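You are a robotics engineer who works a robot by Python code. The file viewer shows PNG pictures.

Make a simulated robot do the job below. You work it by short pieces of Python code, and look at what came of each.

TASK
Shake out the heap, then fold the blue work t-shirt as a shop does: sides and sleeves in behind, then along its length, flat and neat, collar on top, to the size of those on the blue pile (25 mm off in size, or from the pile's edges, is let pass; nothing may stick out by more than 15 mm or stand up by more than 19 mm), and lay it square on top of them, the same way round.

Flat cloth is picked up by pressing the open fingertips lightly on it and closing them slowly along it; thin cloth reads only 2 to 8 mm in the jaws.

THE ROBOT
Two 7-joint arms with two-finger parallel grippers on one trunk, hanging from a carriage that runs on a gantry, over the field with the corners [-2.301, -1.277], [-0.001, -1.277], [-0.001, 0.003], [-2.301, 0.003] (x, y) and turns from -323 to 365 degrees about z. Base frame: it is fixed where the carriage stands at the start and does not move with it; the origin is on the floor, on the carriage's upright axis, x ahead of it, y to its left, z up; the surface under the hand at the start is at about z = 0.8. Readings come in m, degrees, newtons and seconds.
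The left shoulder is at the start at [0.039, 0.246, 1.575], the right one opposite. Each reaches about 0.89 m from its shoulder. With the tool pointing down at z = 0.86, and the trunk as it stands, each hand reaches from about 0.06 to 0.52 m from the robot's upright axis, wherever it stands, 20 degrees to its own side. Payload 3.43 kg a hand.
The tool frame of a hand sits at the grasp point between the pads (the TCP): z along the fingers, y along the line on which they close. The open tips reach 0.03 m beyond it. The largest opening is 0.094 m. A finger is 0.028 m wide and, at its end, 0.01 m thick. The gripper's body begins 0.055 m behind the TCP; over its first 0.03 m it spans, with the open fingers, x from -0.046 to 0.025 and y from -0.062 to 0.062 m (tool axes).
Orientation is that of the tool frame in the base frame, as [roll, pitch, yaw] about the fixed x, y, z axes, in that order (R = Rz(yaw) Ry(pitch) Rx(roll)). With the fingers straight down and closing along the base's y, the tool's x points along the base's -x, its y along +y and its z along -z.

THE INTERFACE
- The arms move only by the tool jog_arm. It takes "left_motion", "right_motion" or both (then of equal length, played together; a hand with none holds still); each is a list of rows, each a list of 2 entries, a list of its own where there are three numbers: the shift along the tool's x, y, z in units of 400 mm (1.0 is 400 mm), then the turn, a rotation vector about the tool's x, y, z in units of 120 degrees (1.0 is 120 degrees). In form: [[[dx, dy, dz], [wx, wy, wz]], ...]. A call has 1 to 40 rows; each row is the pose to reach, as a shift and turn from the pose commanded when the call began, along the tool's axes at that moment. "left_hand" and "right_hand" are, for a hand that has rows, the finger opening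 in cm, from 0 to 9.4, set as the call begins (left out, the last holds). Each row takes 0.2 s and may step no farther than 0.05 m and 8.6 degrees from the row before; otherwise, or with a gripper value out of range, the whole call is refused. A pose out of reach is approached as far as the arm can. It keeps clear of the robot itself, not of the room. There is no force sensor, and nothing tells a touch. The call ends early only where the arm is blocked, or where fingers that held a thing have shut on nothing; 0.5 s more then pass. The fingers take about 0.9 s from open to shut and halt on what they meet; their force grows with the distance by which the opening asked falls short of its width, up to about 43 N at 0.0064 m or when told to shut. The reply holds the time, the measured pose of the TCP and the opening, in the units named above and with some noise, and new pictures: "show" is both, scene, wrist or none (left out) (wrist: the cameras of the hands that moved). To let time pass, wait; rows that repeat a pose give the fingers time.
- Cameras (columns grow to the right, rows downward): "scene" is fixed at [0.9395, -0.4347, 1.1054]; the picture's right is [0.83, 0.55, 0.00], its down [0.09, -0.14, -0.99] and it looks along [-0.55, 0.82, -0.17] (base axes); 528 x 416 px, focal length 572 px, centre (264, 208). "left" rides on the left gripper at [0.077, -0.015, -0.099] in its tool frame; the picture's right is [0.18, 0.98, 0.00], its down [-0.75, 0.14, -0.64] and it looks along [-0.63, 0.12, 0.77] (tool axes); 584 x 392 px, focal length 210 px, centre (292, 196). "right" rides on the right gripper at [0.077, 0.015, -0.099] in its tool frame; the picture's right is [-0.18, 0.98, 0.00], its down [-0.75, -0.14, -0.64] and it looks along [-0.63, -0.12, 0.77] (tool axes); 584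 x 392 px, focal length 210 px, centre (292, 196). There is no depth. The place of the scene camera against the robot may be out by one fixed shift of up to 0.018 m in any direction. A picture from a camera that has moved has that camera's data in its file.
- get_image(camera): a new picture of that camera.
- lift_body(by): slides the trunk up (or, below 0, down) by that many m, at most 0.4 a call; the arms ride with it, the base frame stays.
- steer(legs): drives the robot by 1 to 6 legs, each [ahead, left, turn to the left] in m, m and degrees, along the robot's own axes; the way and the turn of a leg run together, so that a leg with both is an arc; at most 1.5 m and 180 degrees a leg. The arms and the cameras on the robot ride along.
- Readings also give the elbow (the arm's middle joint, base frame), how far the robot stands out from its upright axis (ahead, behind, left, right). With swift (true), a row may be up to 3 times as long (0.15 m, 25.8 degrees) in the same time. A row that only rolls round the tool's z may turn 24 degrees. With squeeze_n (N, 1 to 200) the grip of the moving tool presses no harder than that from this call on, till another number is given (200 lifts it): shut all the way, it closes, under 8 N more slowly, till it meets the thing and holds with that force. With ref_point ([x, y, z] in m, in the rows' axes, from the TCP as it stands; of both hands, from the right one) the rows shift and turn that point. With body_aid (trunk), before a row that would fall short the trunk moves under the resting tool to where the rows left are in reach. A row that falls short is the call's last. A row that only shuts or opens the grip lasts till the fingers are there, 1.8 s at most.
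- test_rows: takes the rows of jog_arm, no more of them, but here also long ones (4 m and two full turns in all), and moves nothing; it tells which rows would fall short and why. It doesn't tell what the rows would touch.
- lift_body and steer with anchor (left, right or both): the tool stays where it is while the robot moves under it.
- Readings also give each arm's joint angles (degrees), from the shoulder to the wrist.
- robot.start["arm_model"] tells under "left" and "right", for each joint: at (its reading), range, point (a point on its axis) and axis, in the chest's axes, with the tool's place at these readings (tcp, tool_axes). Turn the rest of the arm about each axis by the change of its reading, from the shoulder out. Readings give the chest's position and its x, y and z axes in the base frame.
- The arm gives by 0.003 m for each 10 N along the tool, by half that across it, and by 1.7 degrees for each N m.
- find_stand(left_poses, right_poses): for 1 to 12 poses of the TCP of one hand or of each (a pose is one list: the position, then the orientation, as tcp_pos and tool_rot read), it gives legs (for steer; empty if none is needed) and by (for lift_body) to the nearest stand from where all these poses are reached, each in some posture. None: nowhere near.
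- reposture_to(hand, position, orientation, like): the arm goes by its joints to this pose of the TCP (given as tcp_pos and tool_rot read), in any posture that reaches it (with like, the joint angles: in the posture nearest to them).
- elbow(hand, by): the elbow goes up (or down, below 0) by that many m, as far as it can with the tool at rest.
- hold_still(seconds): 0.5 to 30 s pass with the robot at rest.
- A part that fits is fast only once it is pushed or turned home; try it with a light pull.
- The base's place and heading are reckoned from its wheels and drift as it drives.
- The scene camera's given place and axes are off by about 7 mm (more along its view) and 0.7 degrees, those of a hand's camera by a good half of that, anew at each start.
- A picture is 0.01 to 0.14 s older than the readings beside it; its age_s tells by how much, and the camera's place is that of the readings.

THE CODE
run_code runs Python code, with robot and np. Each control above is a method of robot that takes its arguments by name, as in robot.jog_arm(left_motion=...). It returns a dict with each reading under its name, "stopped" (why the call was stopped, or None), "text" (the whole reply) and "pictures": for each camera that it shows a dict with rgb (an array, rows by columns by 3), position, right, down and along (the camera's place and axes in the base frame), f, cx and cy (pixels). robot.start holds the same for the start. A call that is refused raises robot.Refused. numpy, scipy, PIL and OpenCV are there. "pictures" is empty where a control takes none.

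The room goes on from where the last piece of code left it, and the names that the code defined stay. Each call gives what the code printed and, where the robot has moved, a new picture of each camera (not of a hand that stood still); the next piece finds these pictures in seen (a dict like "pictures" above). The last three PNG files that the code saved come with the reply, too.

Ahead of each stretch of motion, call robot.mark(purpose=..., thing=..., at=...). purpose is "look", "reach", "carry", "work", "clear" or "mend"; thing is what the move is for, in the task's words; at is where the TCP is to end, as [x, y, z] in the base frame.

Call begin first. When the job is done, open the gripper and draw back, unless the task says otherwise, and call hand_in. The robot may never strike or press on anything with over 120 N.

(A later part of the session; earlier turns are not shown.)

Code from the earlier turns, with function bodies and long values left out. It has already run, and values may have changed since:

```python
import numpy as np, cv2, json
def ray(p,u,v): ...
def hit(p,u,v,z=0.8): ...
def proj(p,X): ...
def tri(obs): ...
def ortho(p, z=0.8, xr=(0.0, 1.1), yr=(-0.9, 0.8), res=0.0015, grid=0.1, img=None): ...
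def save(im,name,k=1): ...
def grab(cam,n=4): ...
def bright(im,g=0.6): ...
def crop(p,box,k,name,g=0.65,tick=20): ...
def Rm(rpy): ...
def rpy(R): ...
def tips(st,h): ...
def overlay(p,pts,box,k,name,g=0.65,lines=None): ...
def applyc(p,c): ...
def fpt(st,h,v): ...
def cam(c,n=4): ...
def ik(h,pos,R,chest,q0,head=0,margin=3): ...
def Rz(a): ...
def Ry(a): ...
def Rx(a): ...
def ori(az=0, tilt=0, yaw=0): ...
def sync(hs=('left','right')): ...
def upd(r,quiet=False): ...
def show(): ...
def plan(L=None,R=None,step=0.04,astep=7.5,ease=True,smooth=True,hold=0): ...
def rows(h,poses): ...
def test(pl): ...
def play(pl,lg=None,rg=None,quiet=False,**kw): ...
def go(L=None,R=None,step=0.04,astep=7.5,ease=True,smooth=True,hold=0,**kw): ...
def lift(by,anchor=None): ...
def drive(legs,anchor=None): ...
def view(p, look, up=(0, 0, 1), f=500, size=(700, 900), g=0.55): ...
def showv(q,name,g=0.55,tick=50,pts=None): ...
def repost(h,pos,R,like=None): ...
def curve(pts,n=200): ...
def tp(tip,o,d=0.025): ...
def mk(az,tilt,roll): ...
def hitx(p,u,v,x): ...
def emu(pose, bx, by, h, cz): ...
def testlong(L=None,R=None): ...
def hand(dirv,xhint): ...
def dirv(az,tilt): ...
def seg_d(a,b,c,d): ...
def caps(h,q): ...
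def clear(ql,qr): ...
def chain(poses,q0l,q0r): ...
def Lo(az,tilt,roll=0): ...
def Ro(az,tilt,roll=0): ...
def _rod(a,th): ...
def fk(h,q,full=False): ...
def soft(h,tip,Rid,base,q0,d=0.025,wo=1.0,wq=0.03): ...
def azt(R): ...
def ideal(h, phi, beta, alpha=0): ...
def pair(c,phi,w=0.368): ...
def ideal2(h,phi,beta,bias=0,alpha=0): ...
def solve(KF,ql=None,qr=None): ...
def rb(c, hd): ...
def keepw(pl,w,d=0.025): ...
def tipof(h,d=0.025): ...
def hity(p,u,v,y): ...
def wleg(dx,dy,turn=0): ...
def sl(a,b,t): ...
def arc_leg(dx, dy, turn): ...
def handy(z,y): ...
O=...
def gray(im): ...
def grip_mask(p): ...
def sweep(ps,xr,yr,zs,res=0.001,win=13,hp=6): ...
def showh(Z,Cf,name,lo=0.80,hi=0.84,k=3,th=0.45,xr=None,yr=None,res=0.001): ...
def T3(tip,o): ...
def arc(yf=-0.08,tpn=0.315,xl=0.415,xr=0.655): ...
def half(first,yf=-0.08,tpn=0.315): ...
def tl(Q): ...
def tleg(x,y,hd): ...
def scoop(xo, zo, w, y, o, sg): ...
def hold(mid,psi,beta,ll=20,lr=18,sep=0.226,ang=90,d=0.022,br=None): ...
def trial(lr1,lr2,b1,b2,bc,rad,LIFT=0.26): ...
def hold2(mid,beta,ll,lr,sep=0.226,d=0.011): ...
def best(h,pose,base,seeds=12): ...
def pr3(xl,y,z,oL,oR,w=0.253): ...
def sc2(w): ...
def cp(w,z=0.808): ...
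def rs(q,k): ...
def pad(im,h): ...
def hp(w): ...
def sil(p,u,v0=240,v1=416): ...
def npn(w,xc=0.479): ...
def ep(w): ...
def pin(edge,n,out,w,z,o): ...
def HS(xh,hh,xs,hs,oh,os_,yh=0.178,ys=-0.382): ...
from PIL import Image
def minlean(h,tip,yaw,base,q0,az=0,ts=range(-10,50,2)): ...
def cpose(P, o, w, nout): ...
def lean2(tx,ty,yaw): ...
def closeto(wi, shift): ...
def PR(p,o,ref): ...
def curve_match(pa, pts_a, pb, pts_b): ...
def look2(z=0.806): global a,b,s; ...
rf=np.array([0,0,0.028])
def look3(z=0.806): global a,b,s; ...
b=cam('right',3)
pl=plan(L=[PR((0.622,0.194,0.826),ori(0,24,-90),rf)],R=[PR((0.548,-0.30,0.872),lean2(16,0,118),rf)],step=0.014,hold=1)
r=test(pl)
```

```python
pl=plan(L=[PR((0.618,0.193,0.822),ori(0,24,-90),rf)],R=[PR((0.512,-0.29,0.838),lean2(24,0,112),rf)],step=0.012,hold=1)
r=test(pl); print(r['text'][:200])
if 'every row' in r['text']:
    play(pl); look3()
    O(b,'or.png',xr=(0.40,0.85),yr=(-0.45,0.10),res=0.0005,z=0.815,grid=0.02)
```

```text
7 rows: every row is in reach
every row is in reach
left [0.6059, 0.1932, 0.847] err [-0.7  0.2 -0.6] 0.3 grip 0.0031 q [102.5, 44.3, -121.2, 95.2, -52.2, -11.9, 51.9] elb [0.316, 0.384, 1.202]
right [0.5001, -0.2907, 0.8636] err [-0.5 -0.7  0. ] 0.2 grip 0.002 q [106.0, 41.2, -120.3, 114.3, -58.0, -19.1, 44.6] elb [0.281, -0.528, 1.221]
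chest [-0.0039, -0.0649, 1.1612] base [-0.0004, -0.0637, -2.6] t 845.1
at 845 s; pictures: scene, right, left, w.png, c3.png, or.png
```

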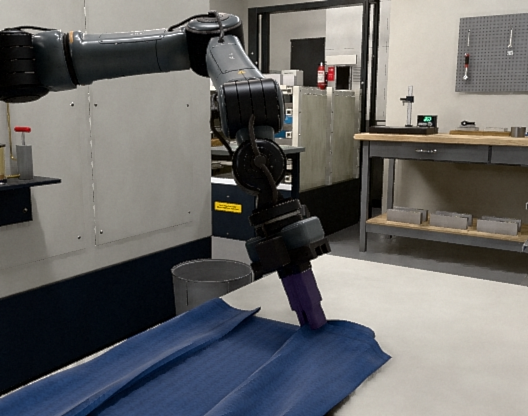

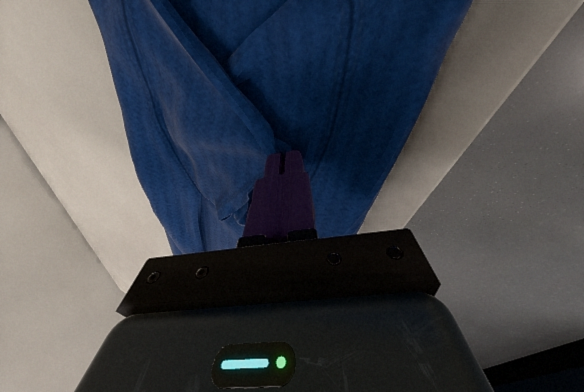

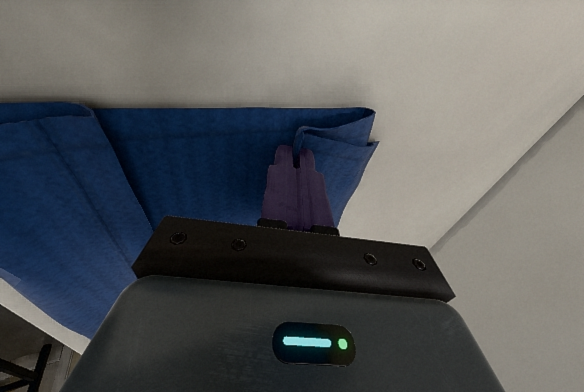

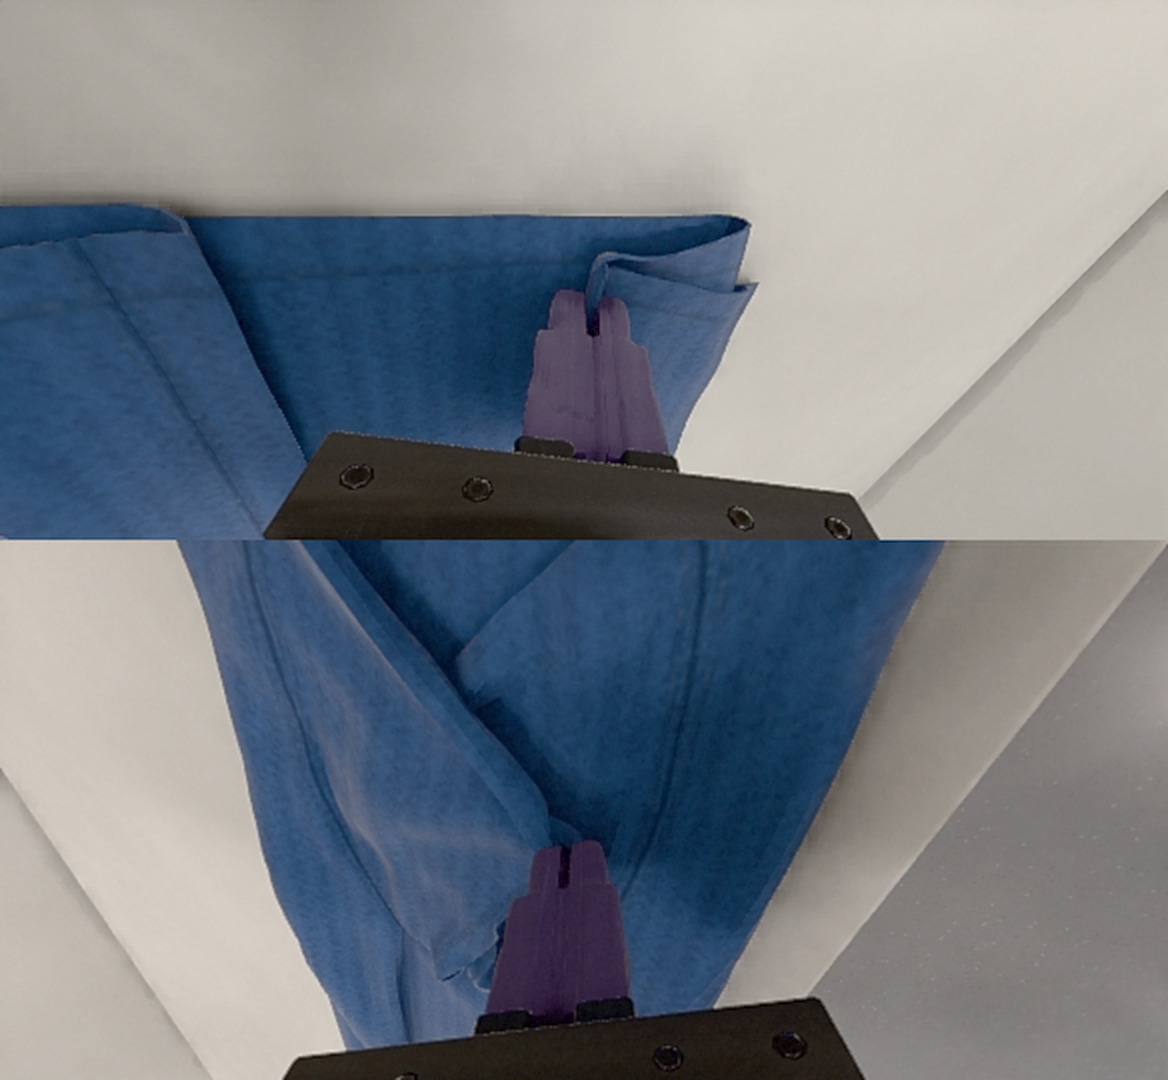

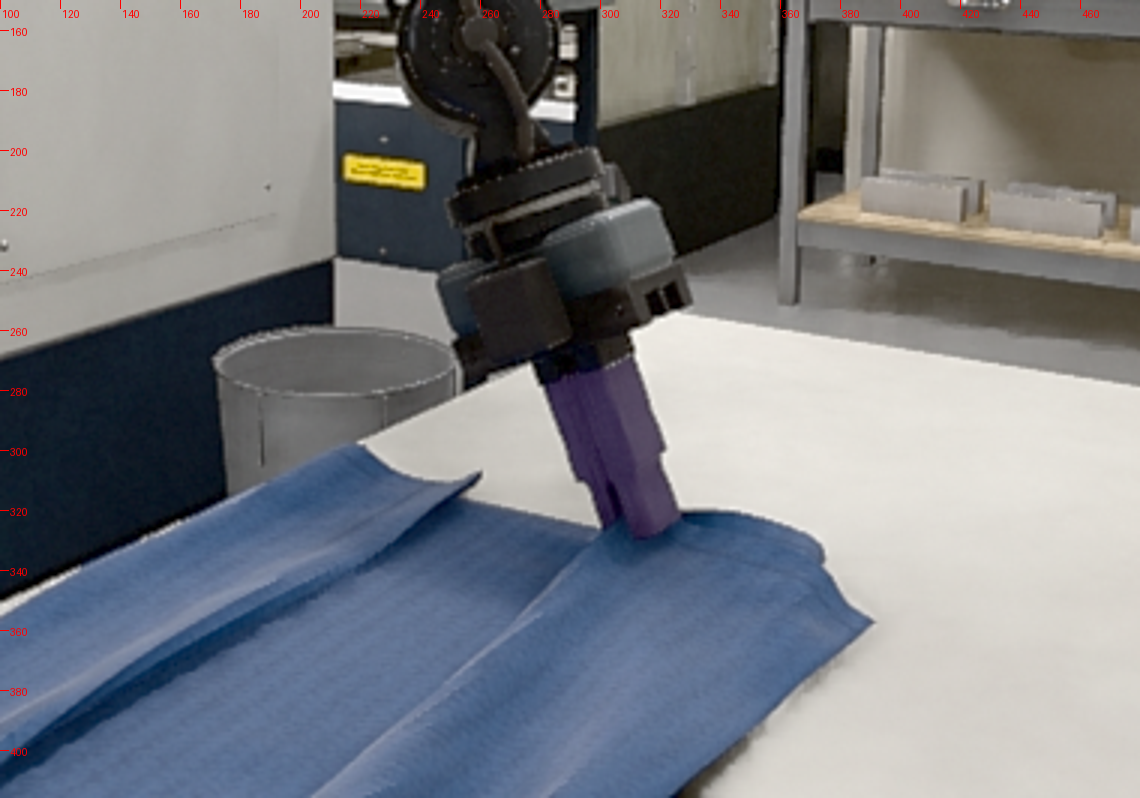

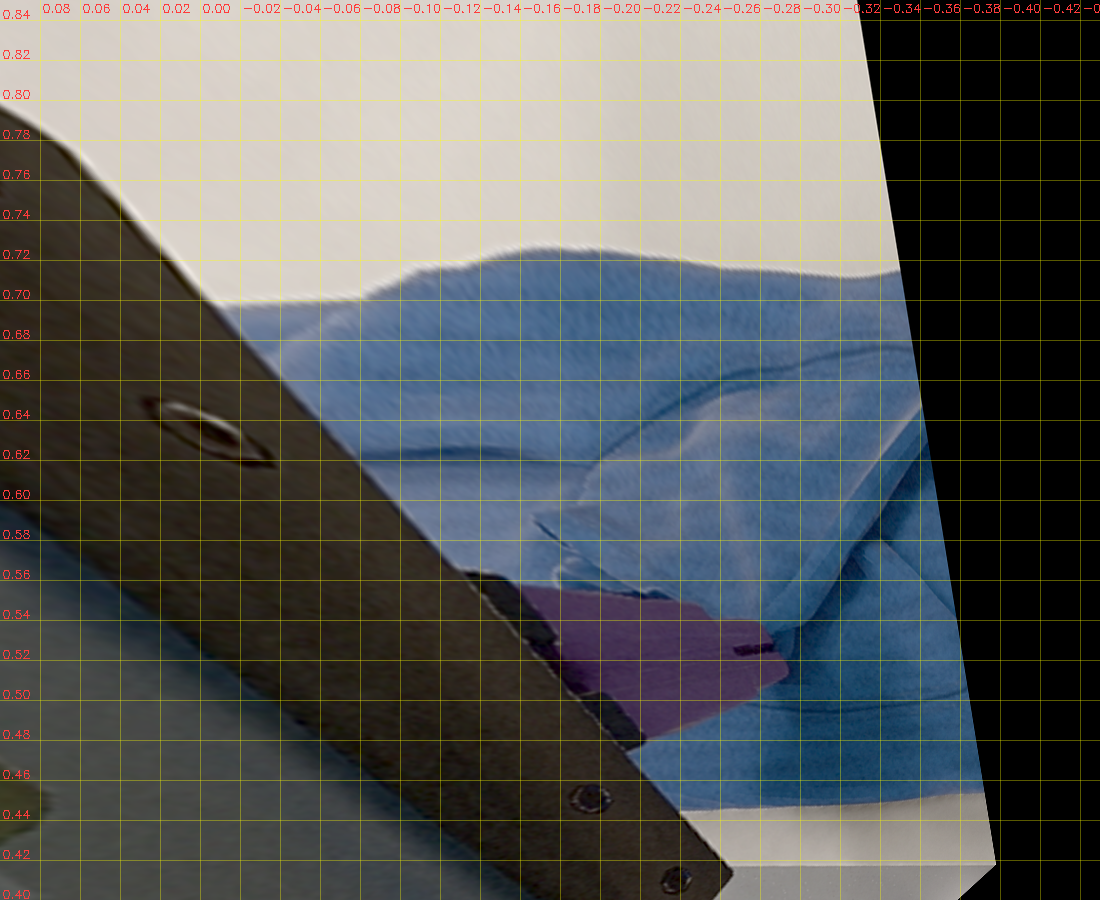

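```python
go(L=[PR((0.617,0.193,0.817),ori(0,24,-90),rf)],R=[PR((0.506,-0.289,0.824),lean2(26,0,106),rf)],step=0.01,hold=0,quiet=True)
robot.mark(purpose='clear',thing='far side of the blue work t-shirt',at=[0.60,-0.28,1.03])
go(L=[(None,None)],R=[(None,None)],hold=3,lg=3.0,rg=2.6,quiet=True)
pl=plan(L=[PR((0.602,0.194,0.831),ori(0,22,-90),rf),PR((0.595,0.185,0.88),ori(0,14,-90),rf),T3((0.58,0.06,0.97),ori(0,8,-90))],
        R=[PR((0.493,-0.289,0.836),lean2(24,0,106),rf),PR((0.51,-0.285,0.89),lean2(20,0,125),rf),T3((0.58,-0.27,0.99),ori(0,22,178))],step=0.035,hold=1)
r=test(pl); print(r['text'][:200])
if 'every row' in r['text']:
    play(pl,lg=9.0,rg=9.0) if False else play(pl)
    a=cam('left',4); b=cam('right',4); s=cam('scene',4); V=[b]; VL=[a]
    O(a,'ol.png',xr=(0.38,0.78),yr=(-0.30,0.28),res=0.0005,z=0.812,grid=0.02)
    O(b,'or.png',xr=(0.38,0.78),yr=(-0.52,0.06),res=0.0005,z=0.812,grid=0.02)
    crop(s,(60,270,420,416),4,'c3.png')
```

```text
13 rows: every row is in reach
every row is in reach
left [0.5755, 0.0598, 0.9992] err [-0.3 -0.2 -0.5] 0.2 grip 0.0301 q [119.4, 22.6, -118.2, 87.8, -71.4, 20.0, 66.2] elb [0.341, 0.27, 1.307]
right [0.5687, -0.2707, 1.0176] err [-0.1 -0.7 -0.2] 0.2 grip 0.026 q [123.5, 31.5, -119.3, 99.8, -64.6, 6.0, -23.4] elb [0.278, -0.479, 1.315]
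chest [-0.0039, -0.0648, 1.1607] base [-0.0004, -0.0637, -2.6] t 850.5
at 850 s; pictures: scene, right, left, ol.png, or.png, c3.png
```

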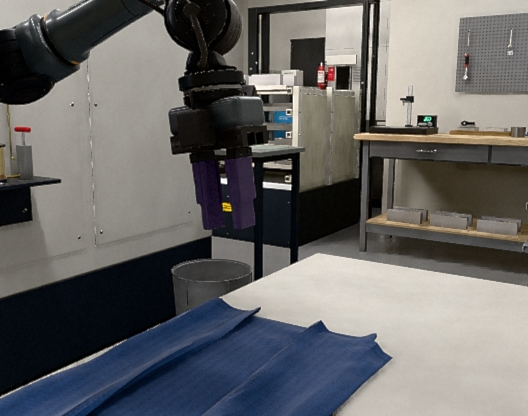

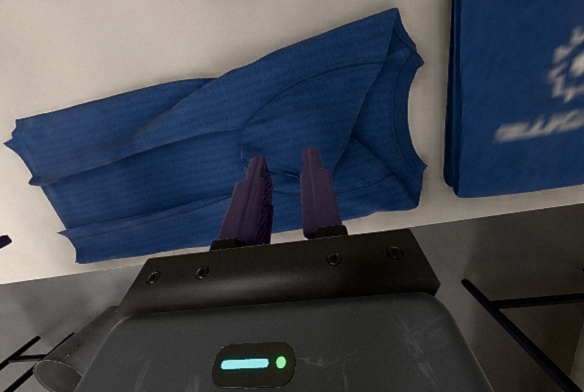

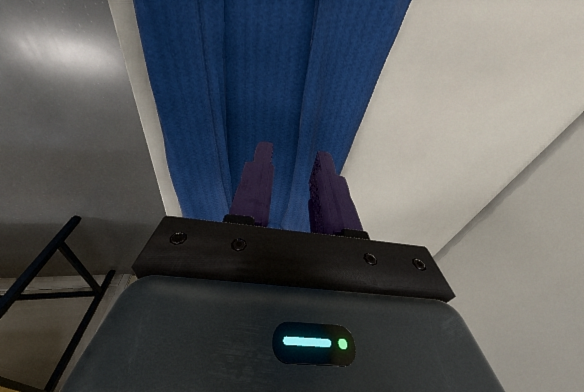

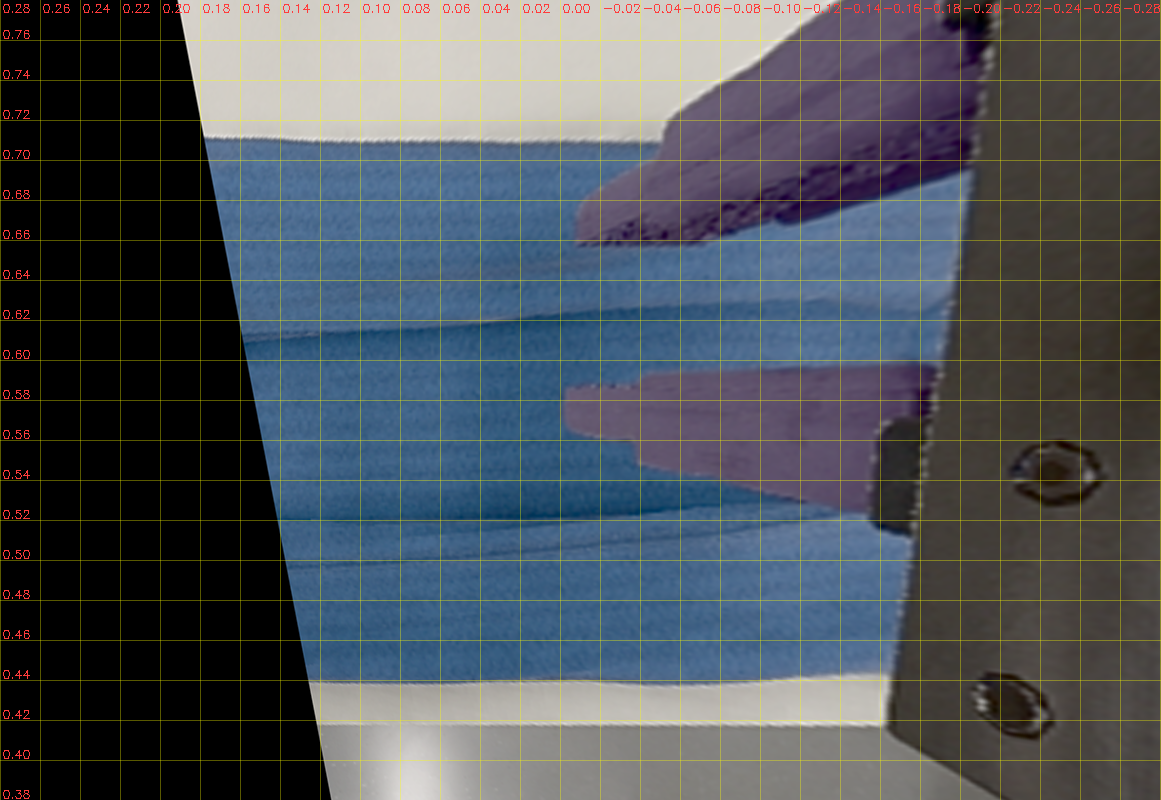

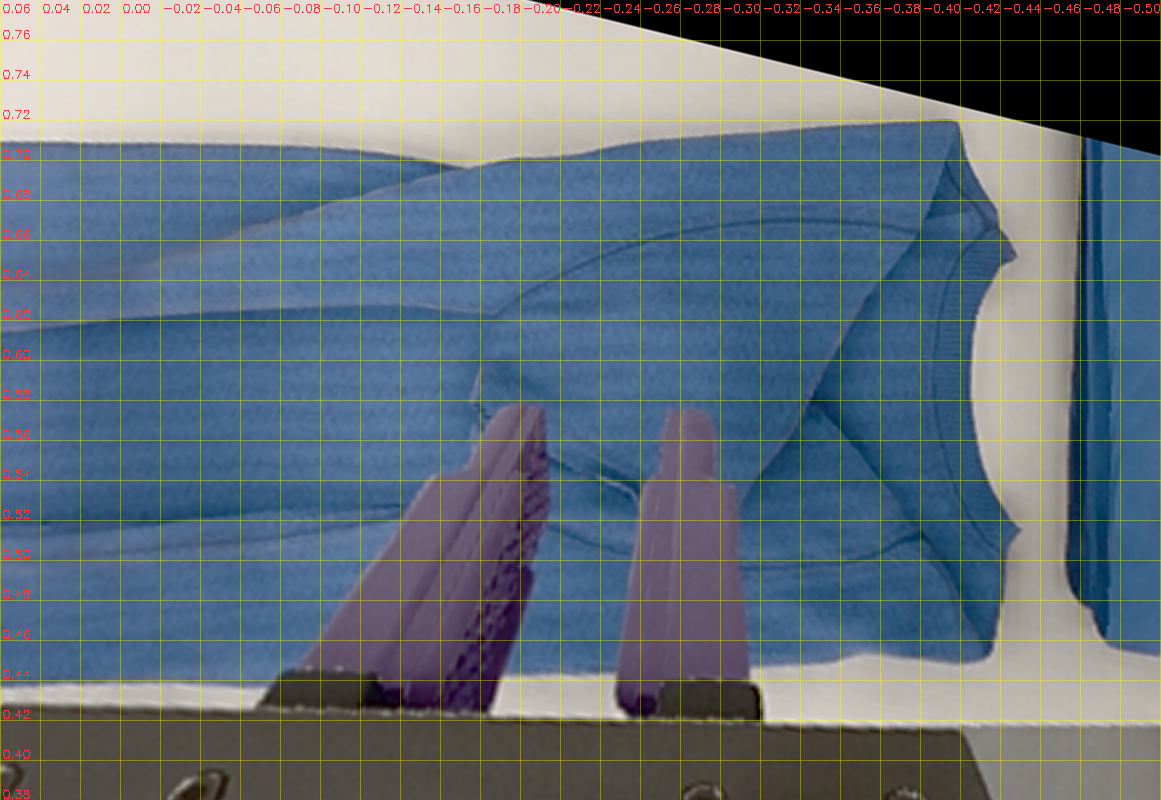

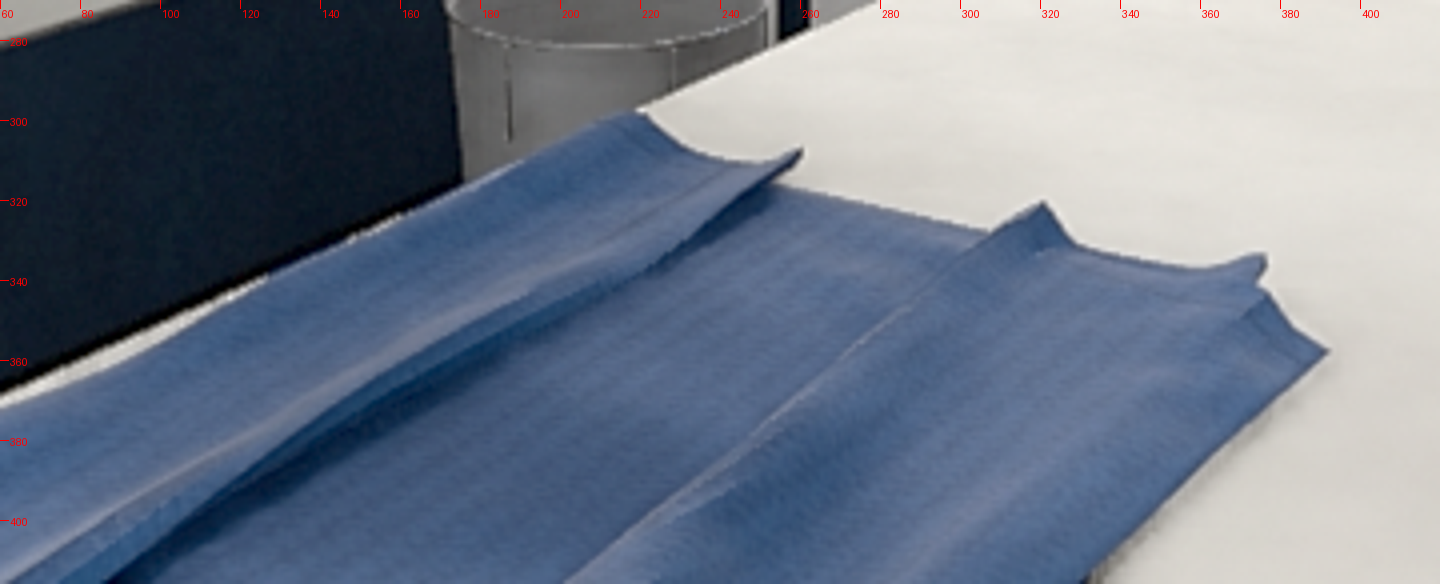

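```python
robot.mark(purpose='look',thing='blue work t-shirt',at=[0.57,-0.17,1.0])
go(R=[T3((0.565,-0.17,0.975),ori(0,25,182))],step=0.035,hold=1,quiet=True)
b=cam('right',4); V.append(b)
Z,Cf=sweep(V,(0.42,0.74),(-0.47,0.05),np.arange(0.798,0.85,0.001),win=11); showh(Z,Cf,'h.png',hi=0.84,k=2)
O(b,'or.png',xr=(0.38,0.78),yr=(-0.48,0.10),res=0.0005,z=0.812,grid=0.02)
```

```text
at 852 s; pictures: scene, right, h.png, or.png
```

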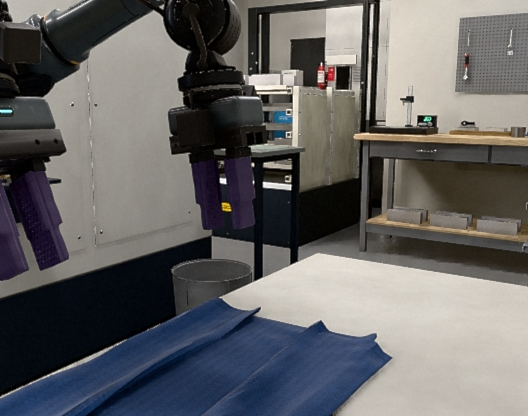

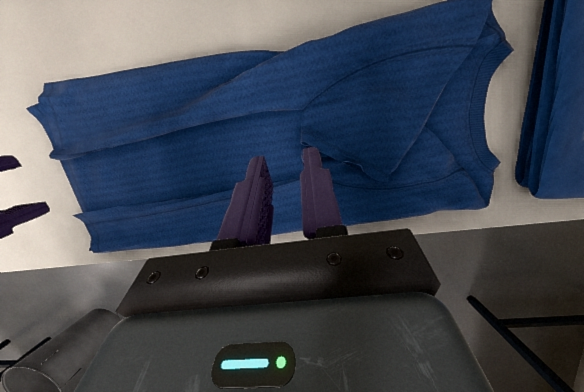

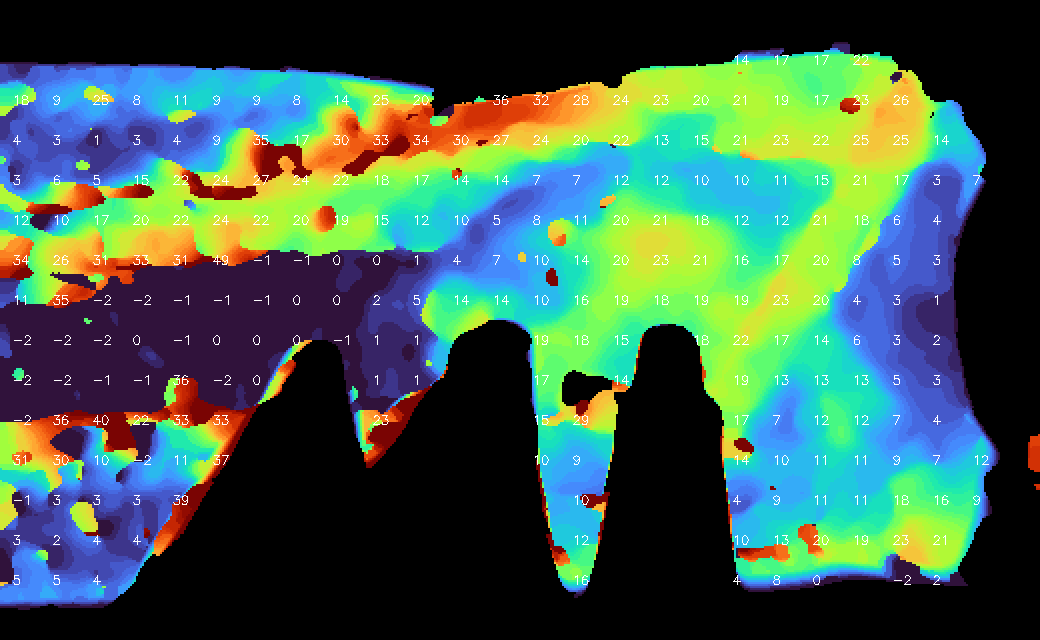

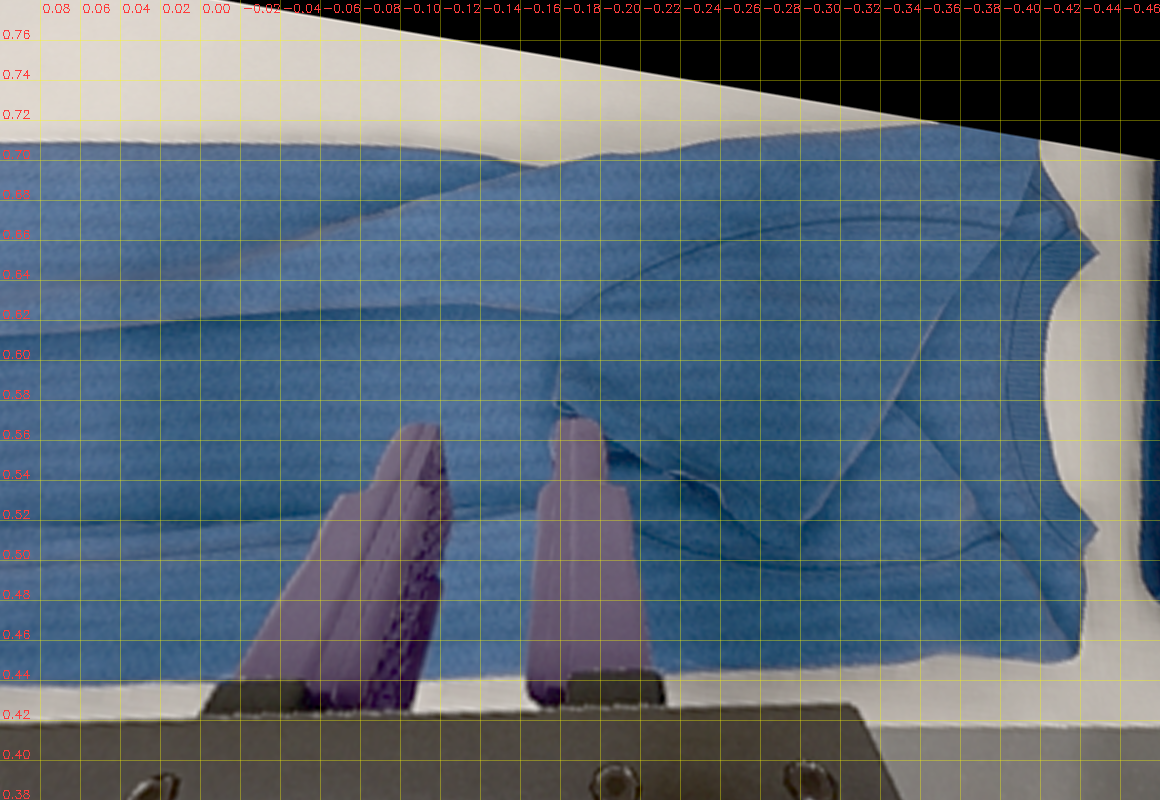

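```python
robot.mark(purpose='work',thing='far side of the blue work t-shirt',at=[0.715,-0.18,0.845])
oS=lean2(22,0,180); oSL=lean2(22,0,-180)
def ski(x,y,z,o):  # low (trailing) corner of the fingertips at x,z
    c=-np.sign(o[2,0]); return T3(np.array([x,y,z])-c*o[:,0]*0.014,o)
KR=[ski(0.635,-0.195,0.86,oS),ski(0.645,-0.195,0.818,oS),ski(0.665,-0.195,0.812,oS),ski(0.70,-0.195,0.811,oS),ski(0.712,-0.195,0.813,oS),ski(0.715,-0.195,0.86,oS)]
KL=[ski(0.62,-0.045,0.87,oSL),ski(0.632,-0.05,0.82,oSL),ski(0.655,-0.05,0.811,oSL),ski(0.695,-0.05,0.809,oSL),ski(0.712,-0.05,0.811,oSL),ski(0.715,-0.05,0.86,oSL)]
pl=plan(L=KL,R=KR,step=0.02); r=test(pl); print(r['text'][:300])
```

```text
23 rows: every row is in reach
every row is in reach
at 852 s; pictures: scene
```

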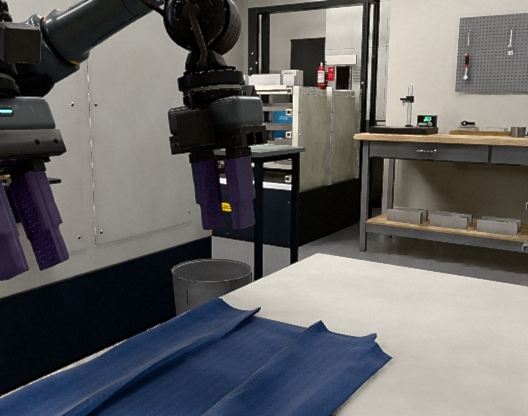

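```python
y0=-0.178
KR=[ski(0.635,y0,0.86,oS),ski(0.648,y0,0.819,oS),ski(0.665,y0,0.813,oS),ski(0.695,y0,0.812,oS)]
go(R=KR[:1],step=0.035,rg=5.5,quiet=True)
go(R=KR[1:],step=0.012,hold=1)
b=cam('right',3); crop(b,(120,40,460,250),3,'c1.png')
```

```text
left [0.5748, 0.0596, 0.9991] err [-1.  -0.4 -0.6] 0.2 grip 0.0301 q [119.4, 22.6, -118.2, 87.9, -71.4, 20.0, 66.2] elb [0.341, 0.27, 1.307]
right [0.6964, -0.1789, 0.8451] err [-0.3 -0.9  0. ] 0.3 grip 0.055 q [97.7, 2.7, -127.2, 53.8, -49.7, 9.2, -33.6] elb [0.363, -0.32, 1.188]
chest [-0.004, -0.0649, 1.1606] base [-0.0004, -0.0637, -2.6] t 855.4
at 855 s; pictures: scene, right, c1.png
```

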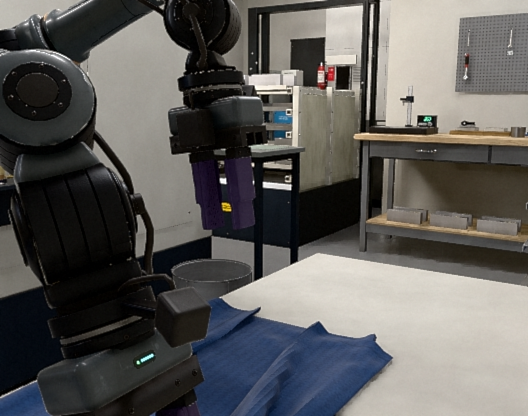

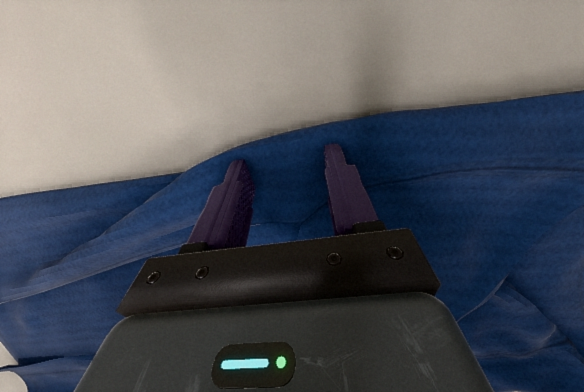

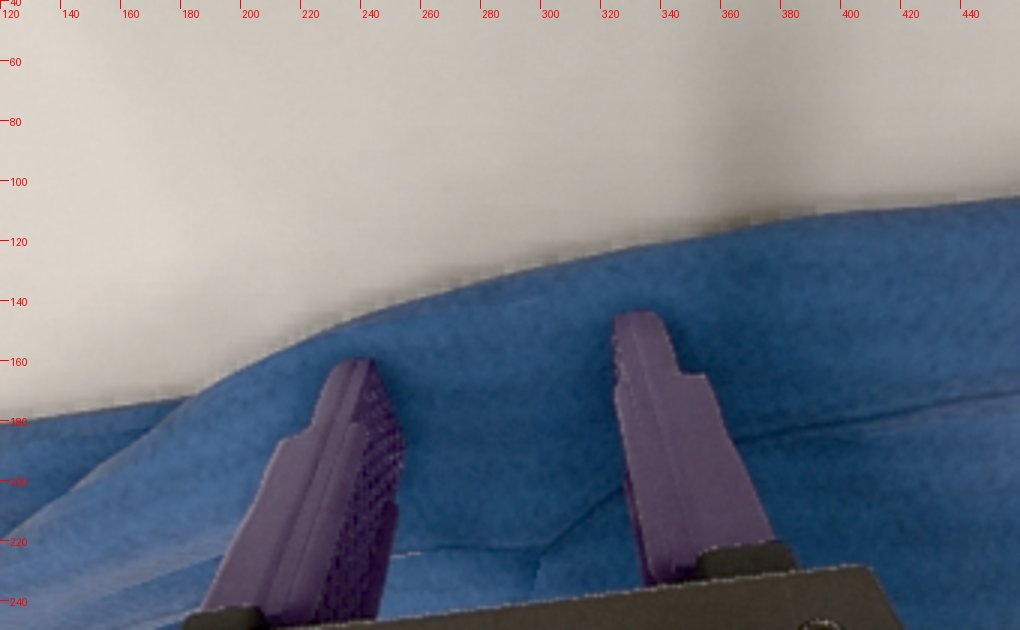

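```python
O(b,'or.png',xr=(0.56,0.78),yr=(-0.42,0.06),res=0.0004,z=0.814,grid=0.02)
a=cam('left',3); Image.fromarray(a['rgb']).resize((1168,784),Image.LANCZOS).point(lambda v:int(255*(v/255)**0.65)).save('l.png')
```

```text
at 855 s; pictures: or.png, l.png
```

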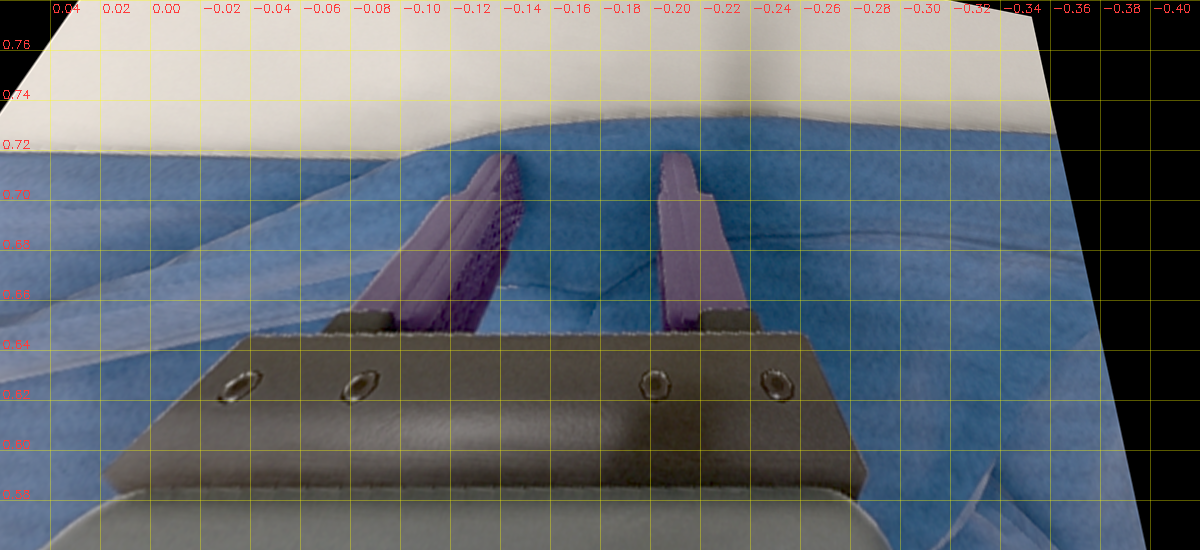

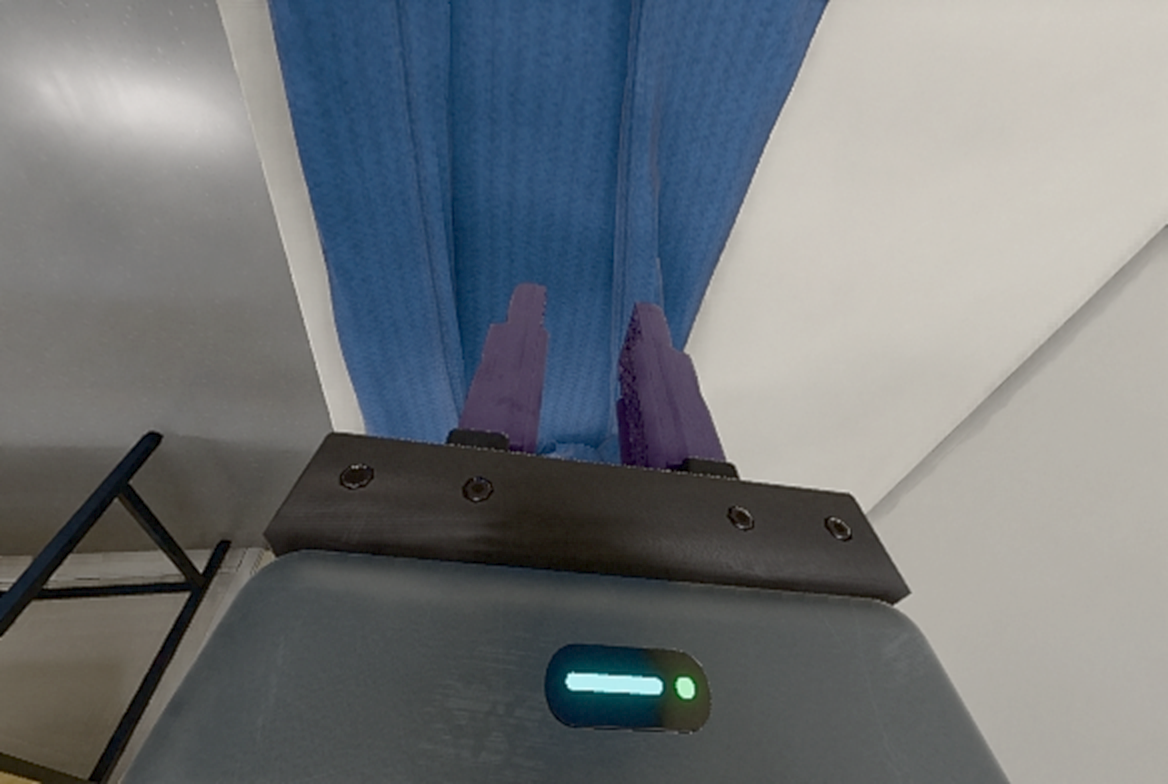

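```python
O(a,'ol.png',xr=(0.38,0.78),yr=(-0.30,0.28),res=0.0005,z=0.812,grid=0.02)
```

```text
at 855 s; pictures: ol.png
```

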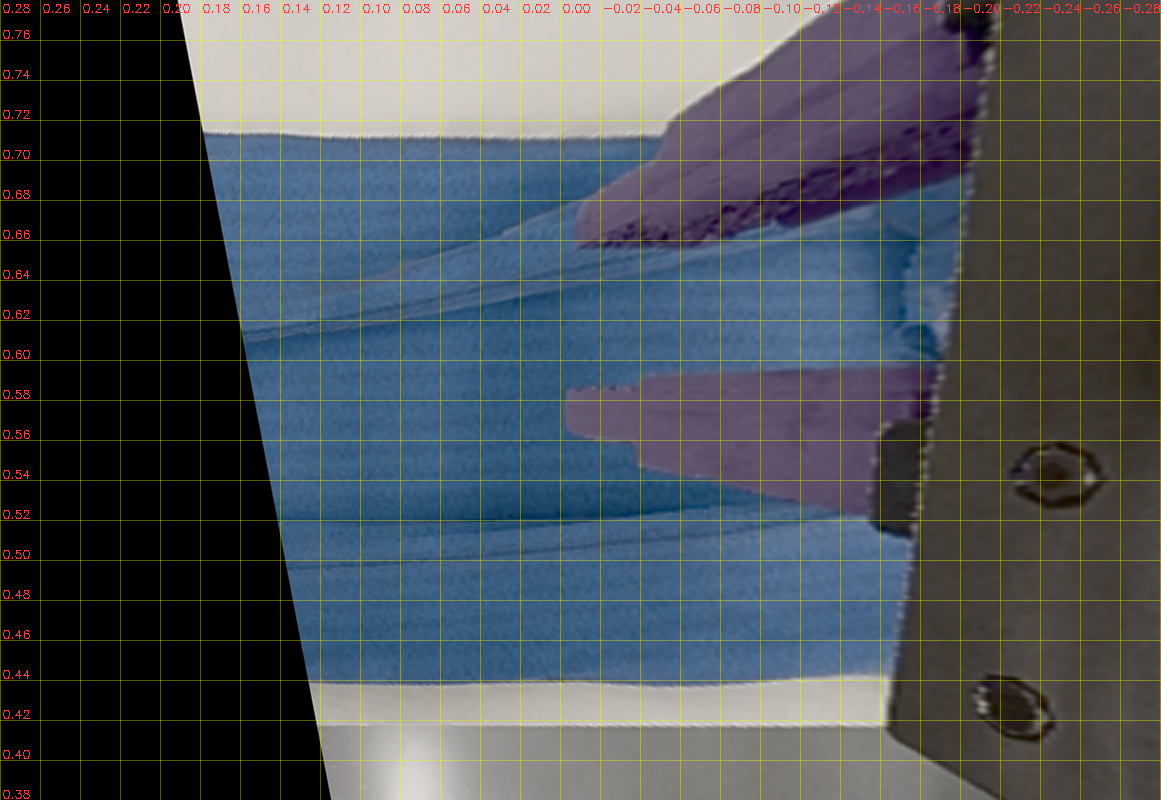

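```python
go(R=[ski(0.664,y0,0.8115,oS)],step=0.008,hold=1,quiet=True)
b=cam('right',3); a=cam('left',3)
O(b,'or.png',xr=(0.56,0.78),yr=(-0.42,0.06),res=0.0004,z=0.814,grid=0.02)
O(a,'ol.png',xr=(0.56,0.78),yr=(-0.22,0.26),res=0.0004,z=0.814,grid=0.02)
```

```text
at 857 s; pictures: scene, right, or.png, ol.png
```

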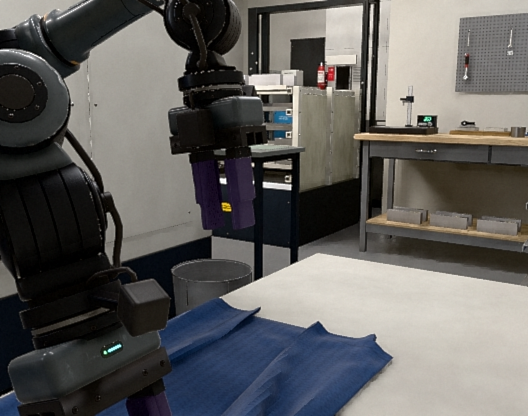

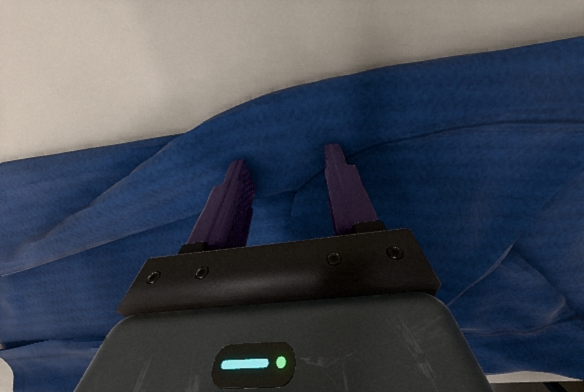

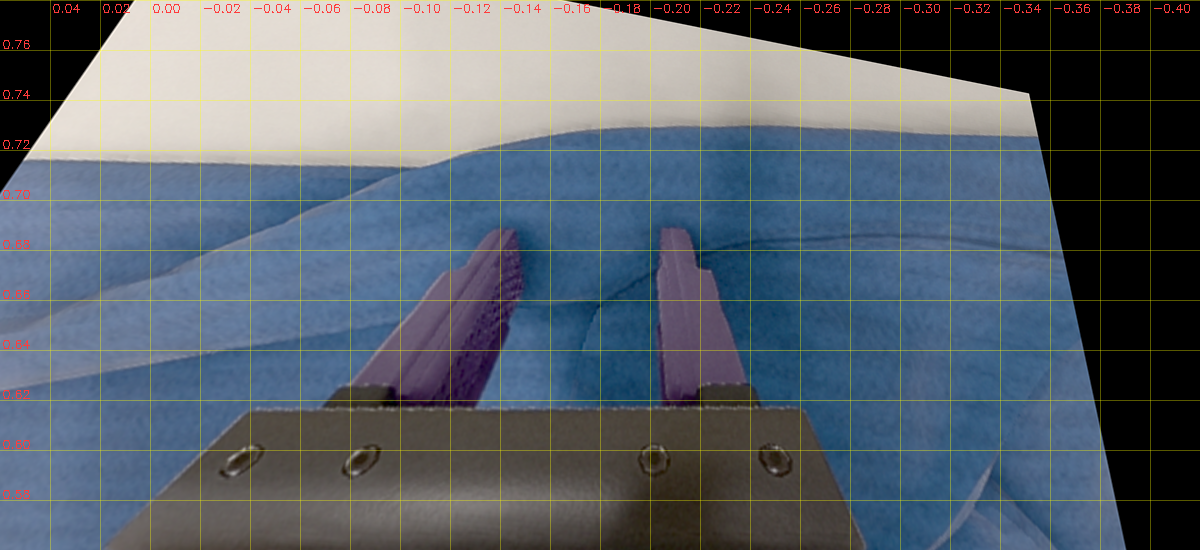

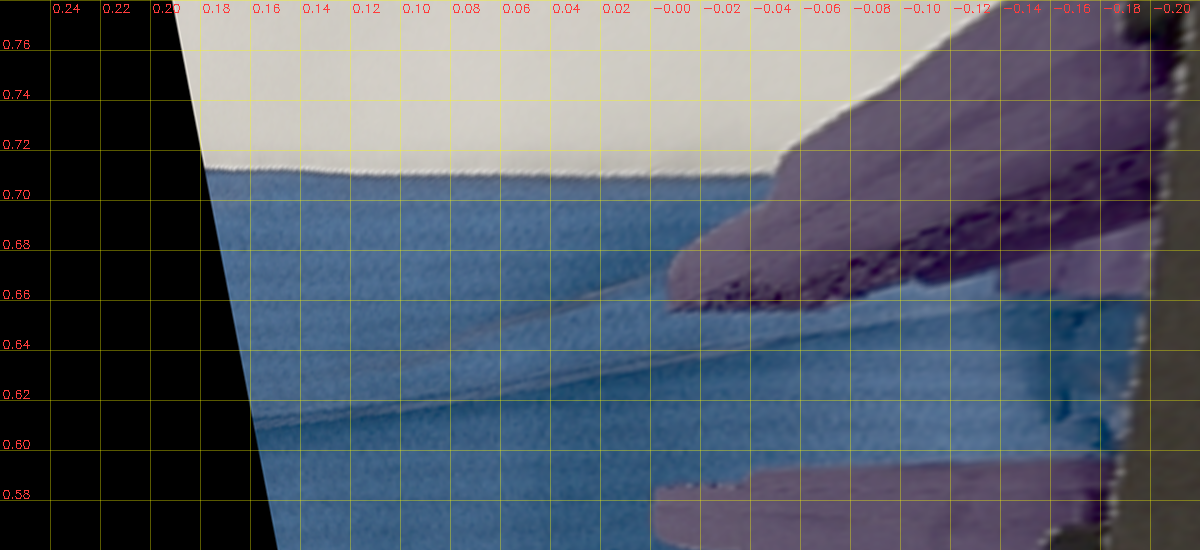

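```python
robot.mark(purpose='mend',thing='far side of the blue work t-shirt',at=[0.61,-0.18,0.92])
oL2=lean2(7,-12,-90); oR2=lean2(7,12,90)
pl=plan(L=[T3((0.60,0.03,0.95),lean2(7,-6,-90)),T3((0.635,-0.02,0.89),oL2)],R=[ski(0.655,y0-0.004,0.86,lean2(18,4,170)),T3((0.605,-0.19,0.885),oR2)],step=0.03,hold=1)
r=test(pl); print(r['text'][:300])
if 'every row' in r['text']:
    play(pl,lg=3.4,rg=3.0)
    a=cam('left',4); b=cam('right',4)
    O(b,'or.png',xr=(0.48,0.76),yr=(-0.34,-0.02),res=0.0003,z=0.814,grid=0.02)
    O(a,'ol.png',xr=(0.48,0.76),yr=(-0.22,0.12),res=0.0003,z=0.814,grid=0.02)
```

```text
15 rows: every row is in reach
every row is in reach
left [0.6309, -0.0138, 0.9186] err [-0.5  0.  -0.5] 0.3 grip 0.0341 q [105.0, 14.6, -116.5, 69.0, -59.2, 21.7, 62.1] elb [0.377, 0.222, 1.235]
right [0.6013, -0.1969, 0.9142] err [-0.1 -0.7  0.1] 0.2 grip 0.0299 q [96.2, 22.4, -99.0, 72.7, -71.6, 10.3, 49.4] elb [0.343, -0.4281, 1.192]
chest [-0.0039, -0.0648, 1.1622] base [-0.0004, -0.0637, -2.6] t 860.1
at 860 s; pictures: scene, right, left, or.png, ol.png
```

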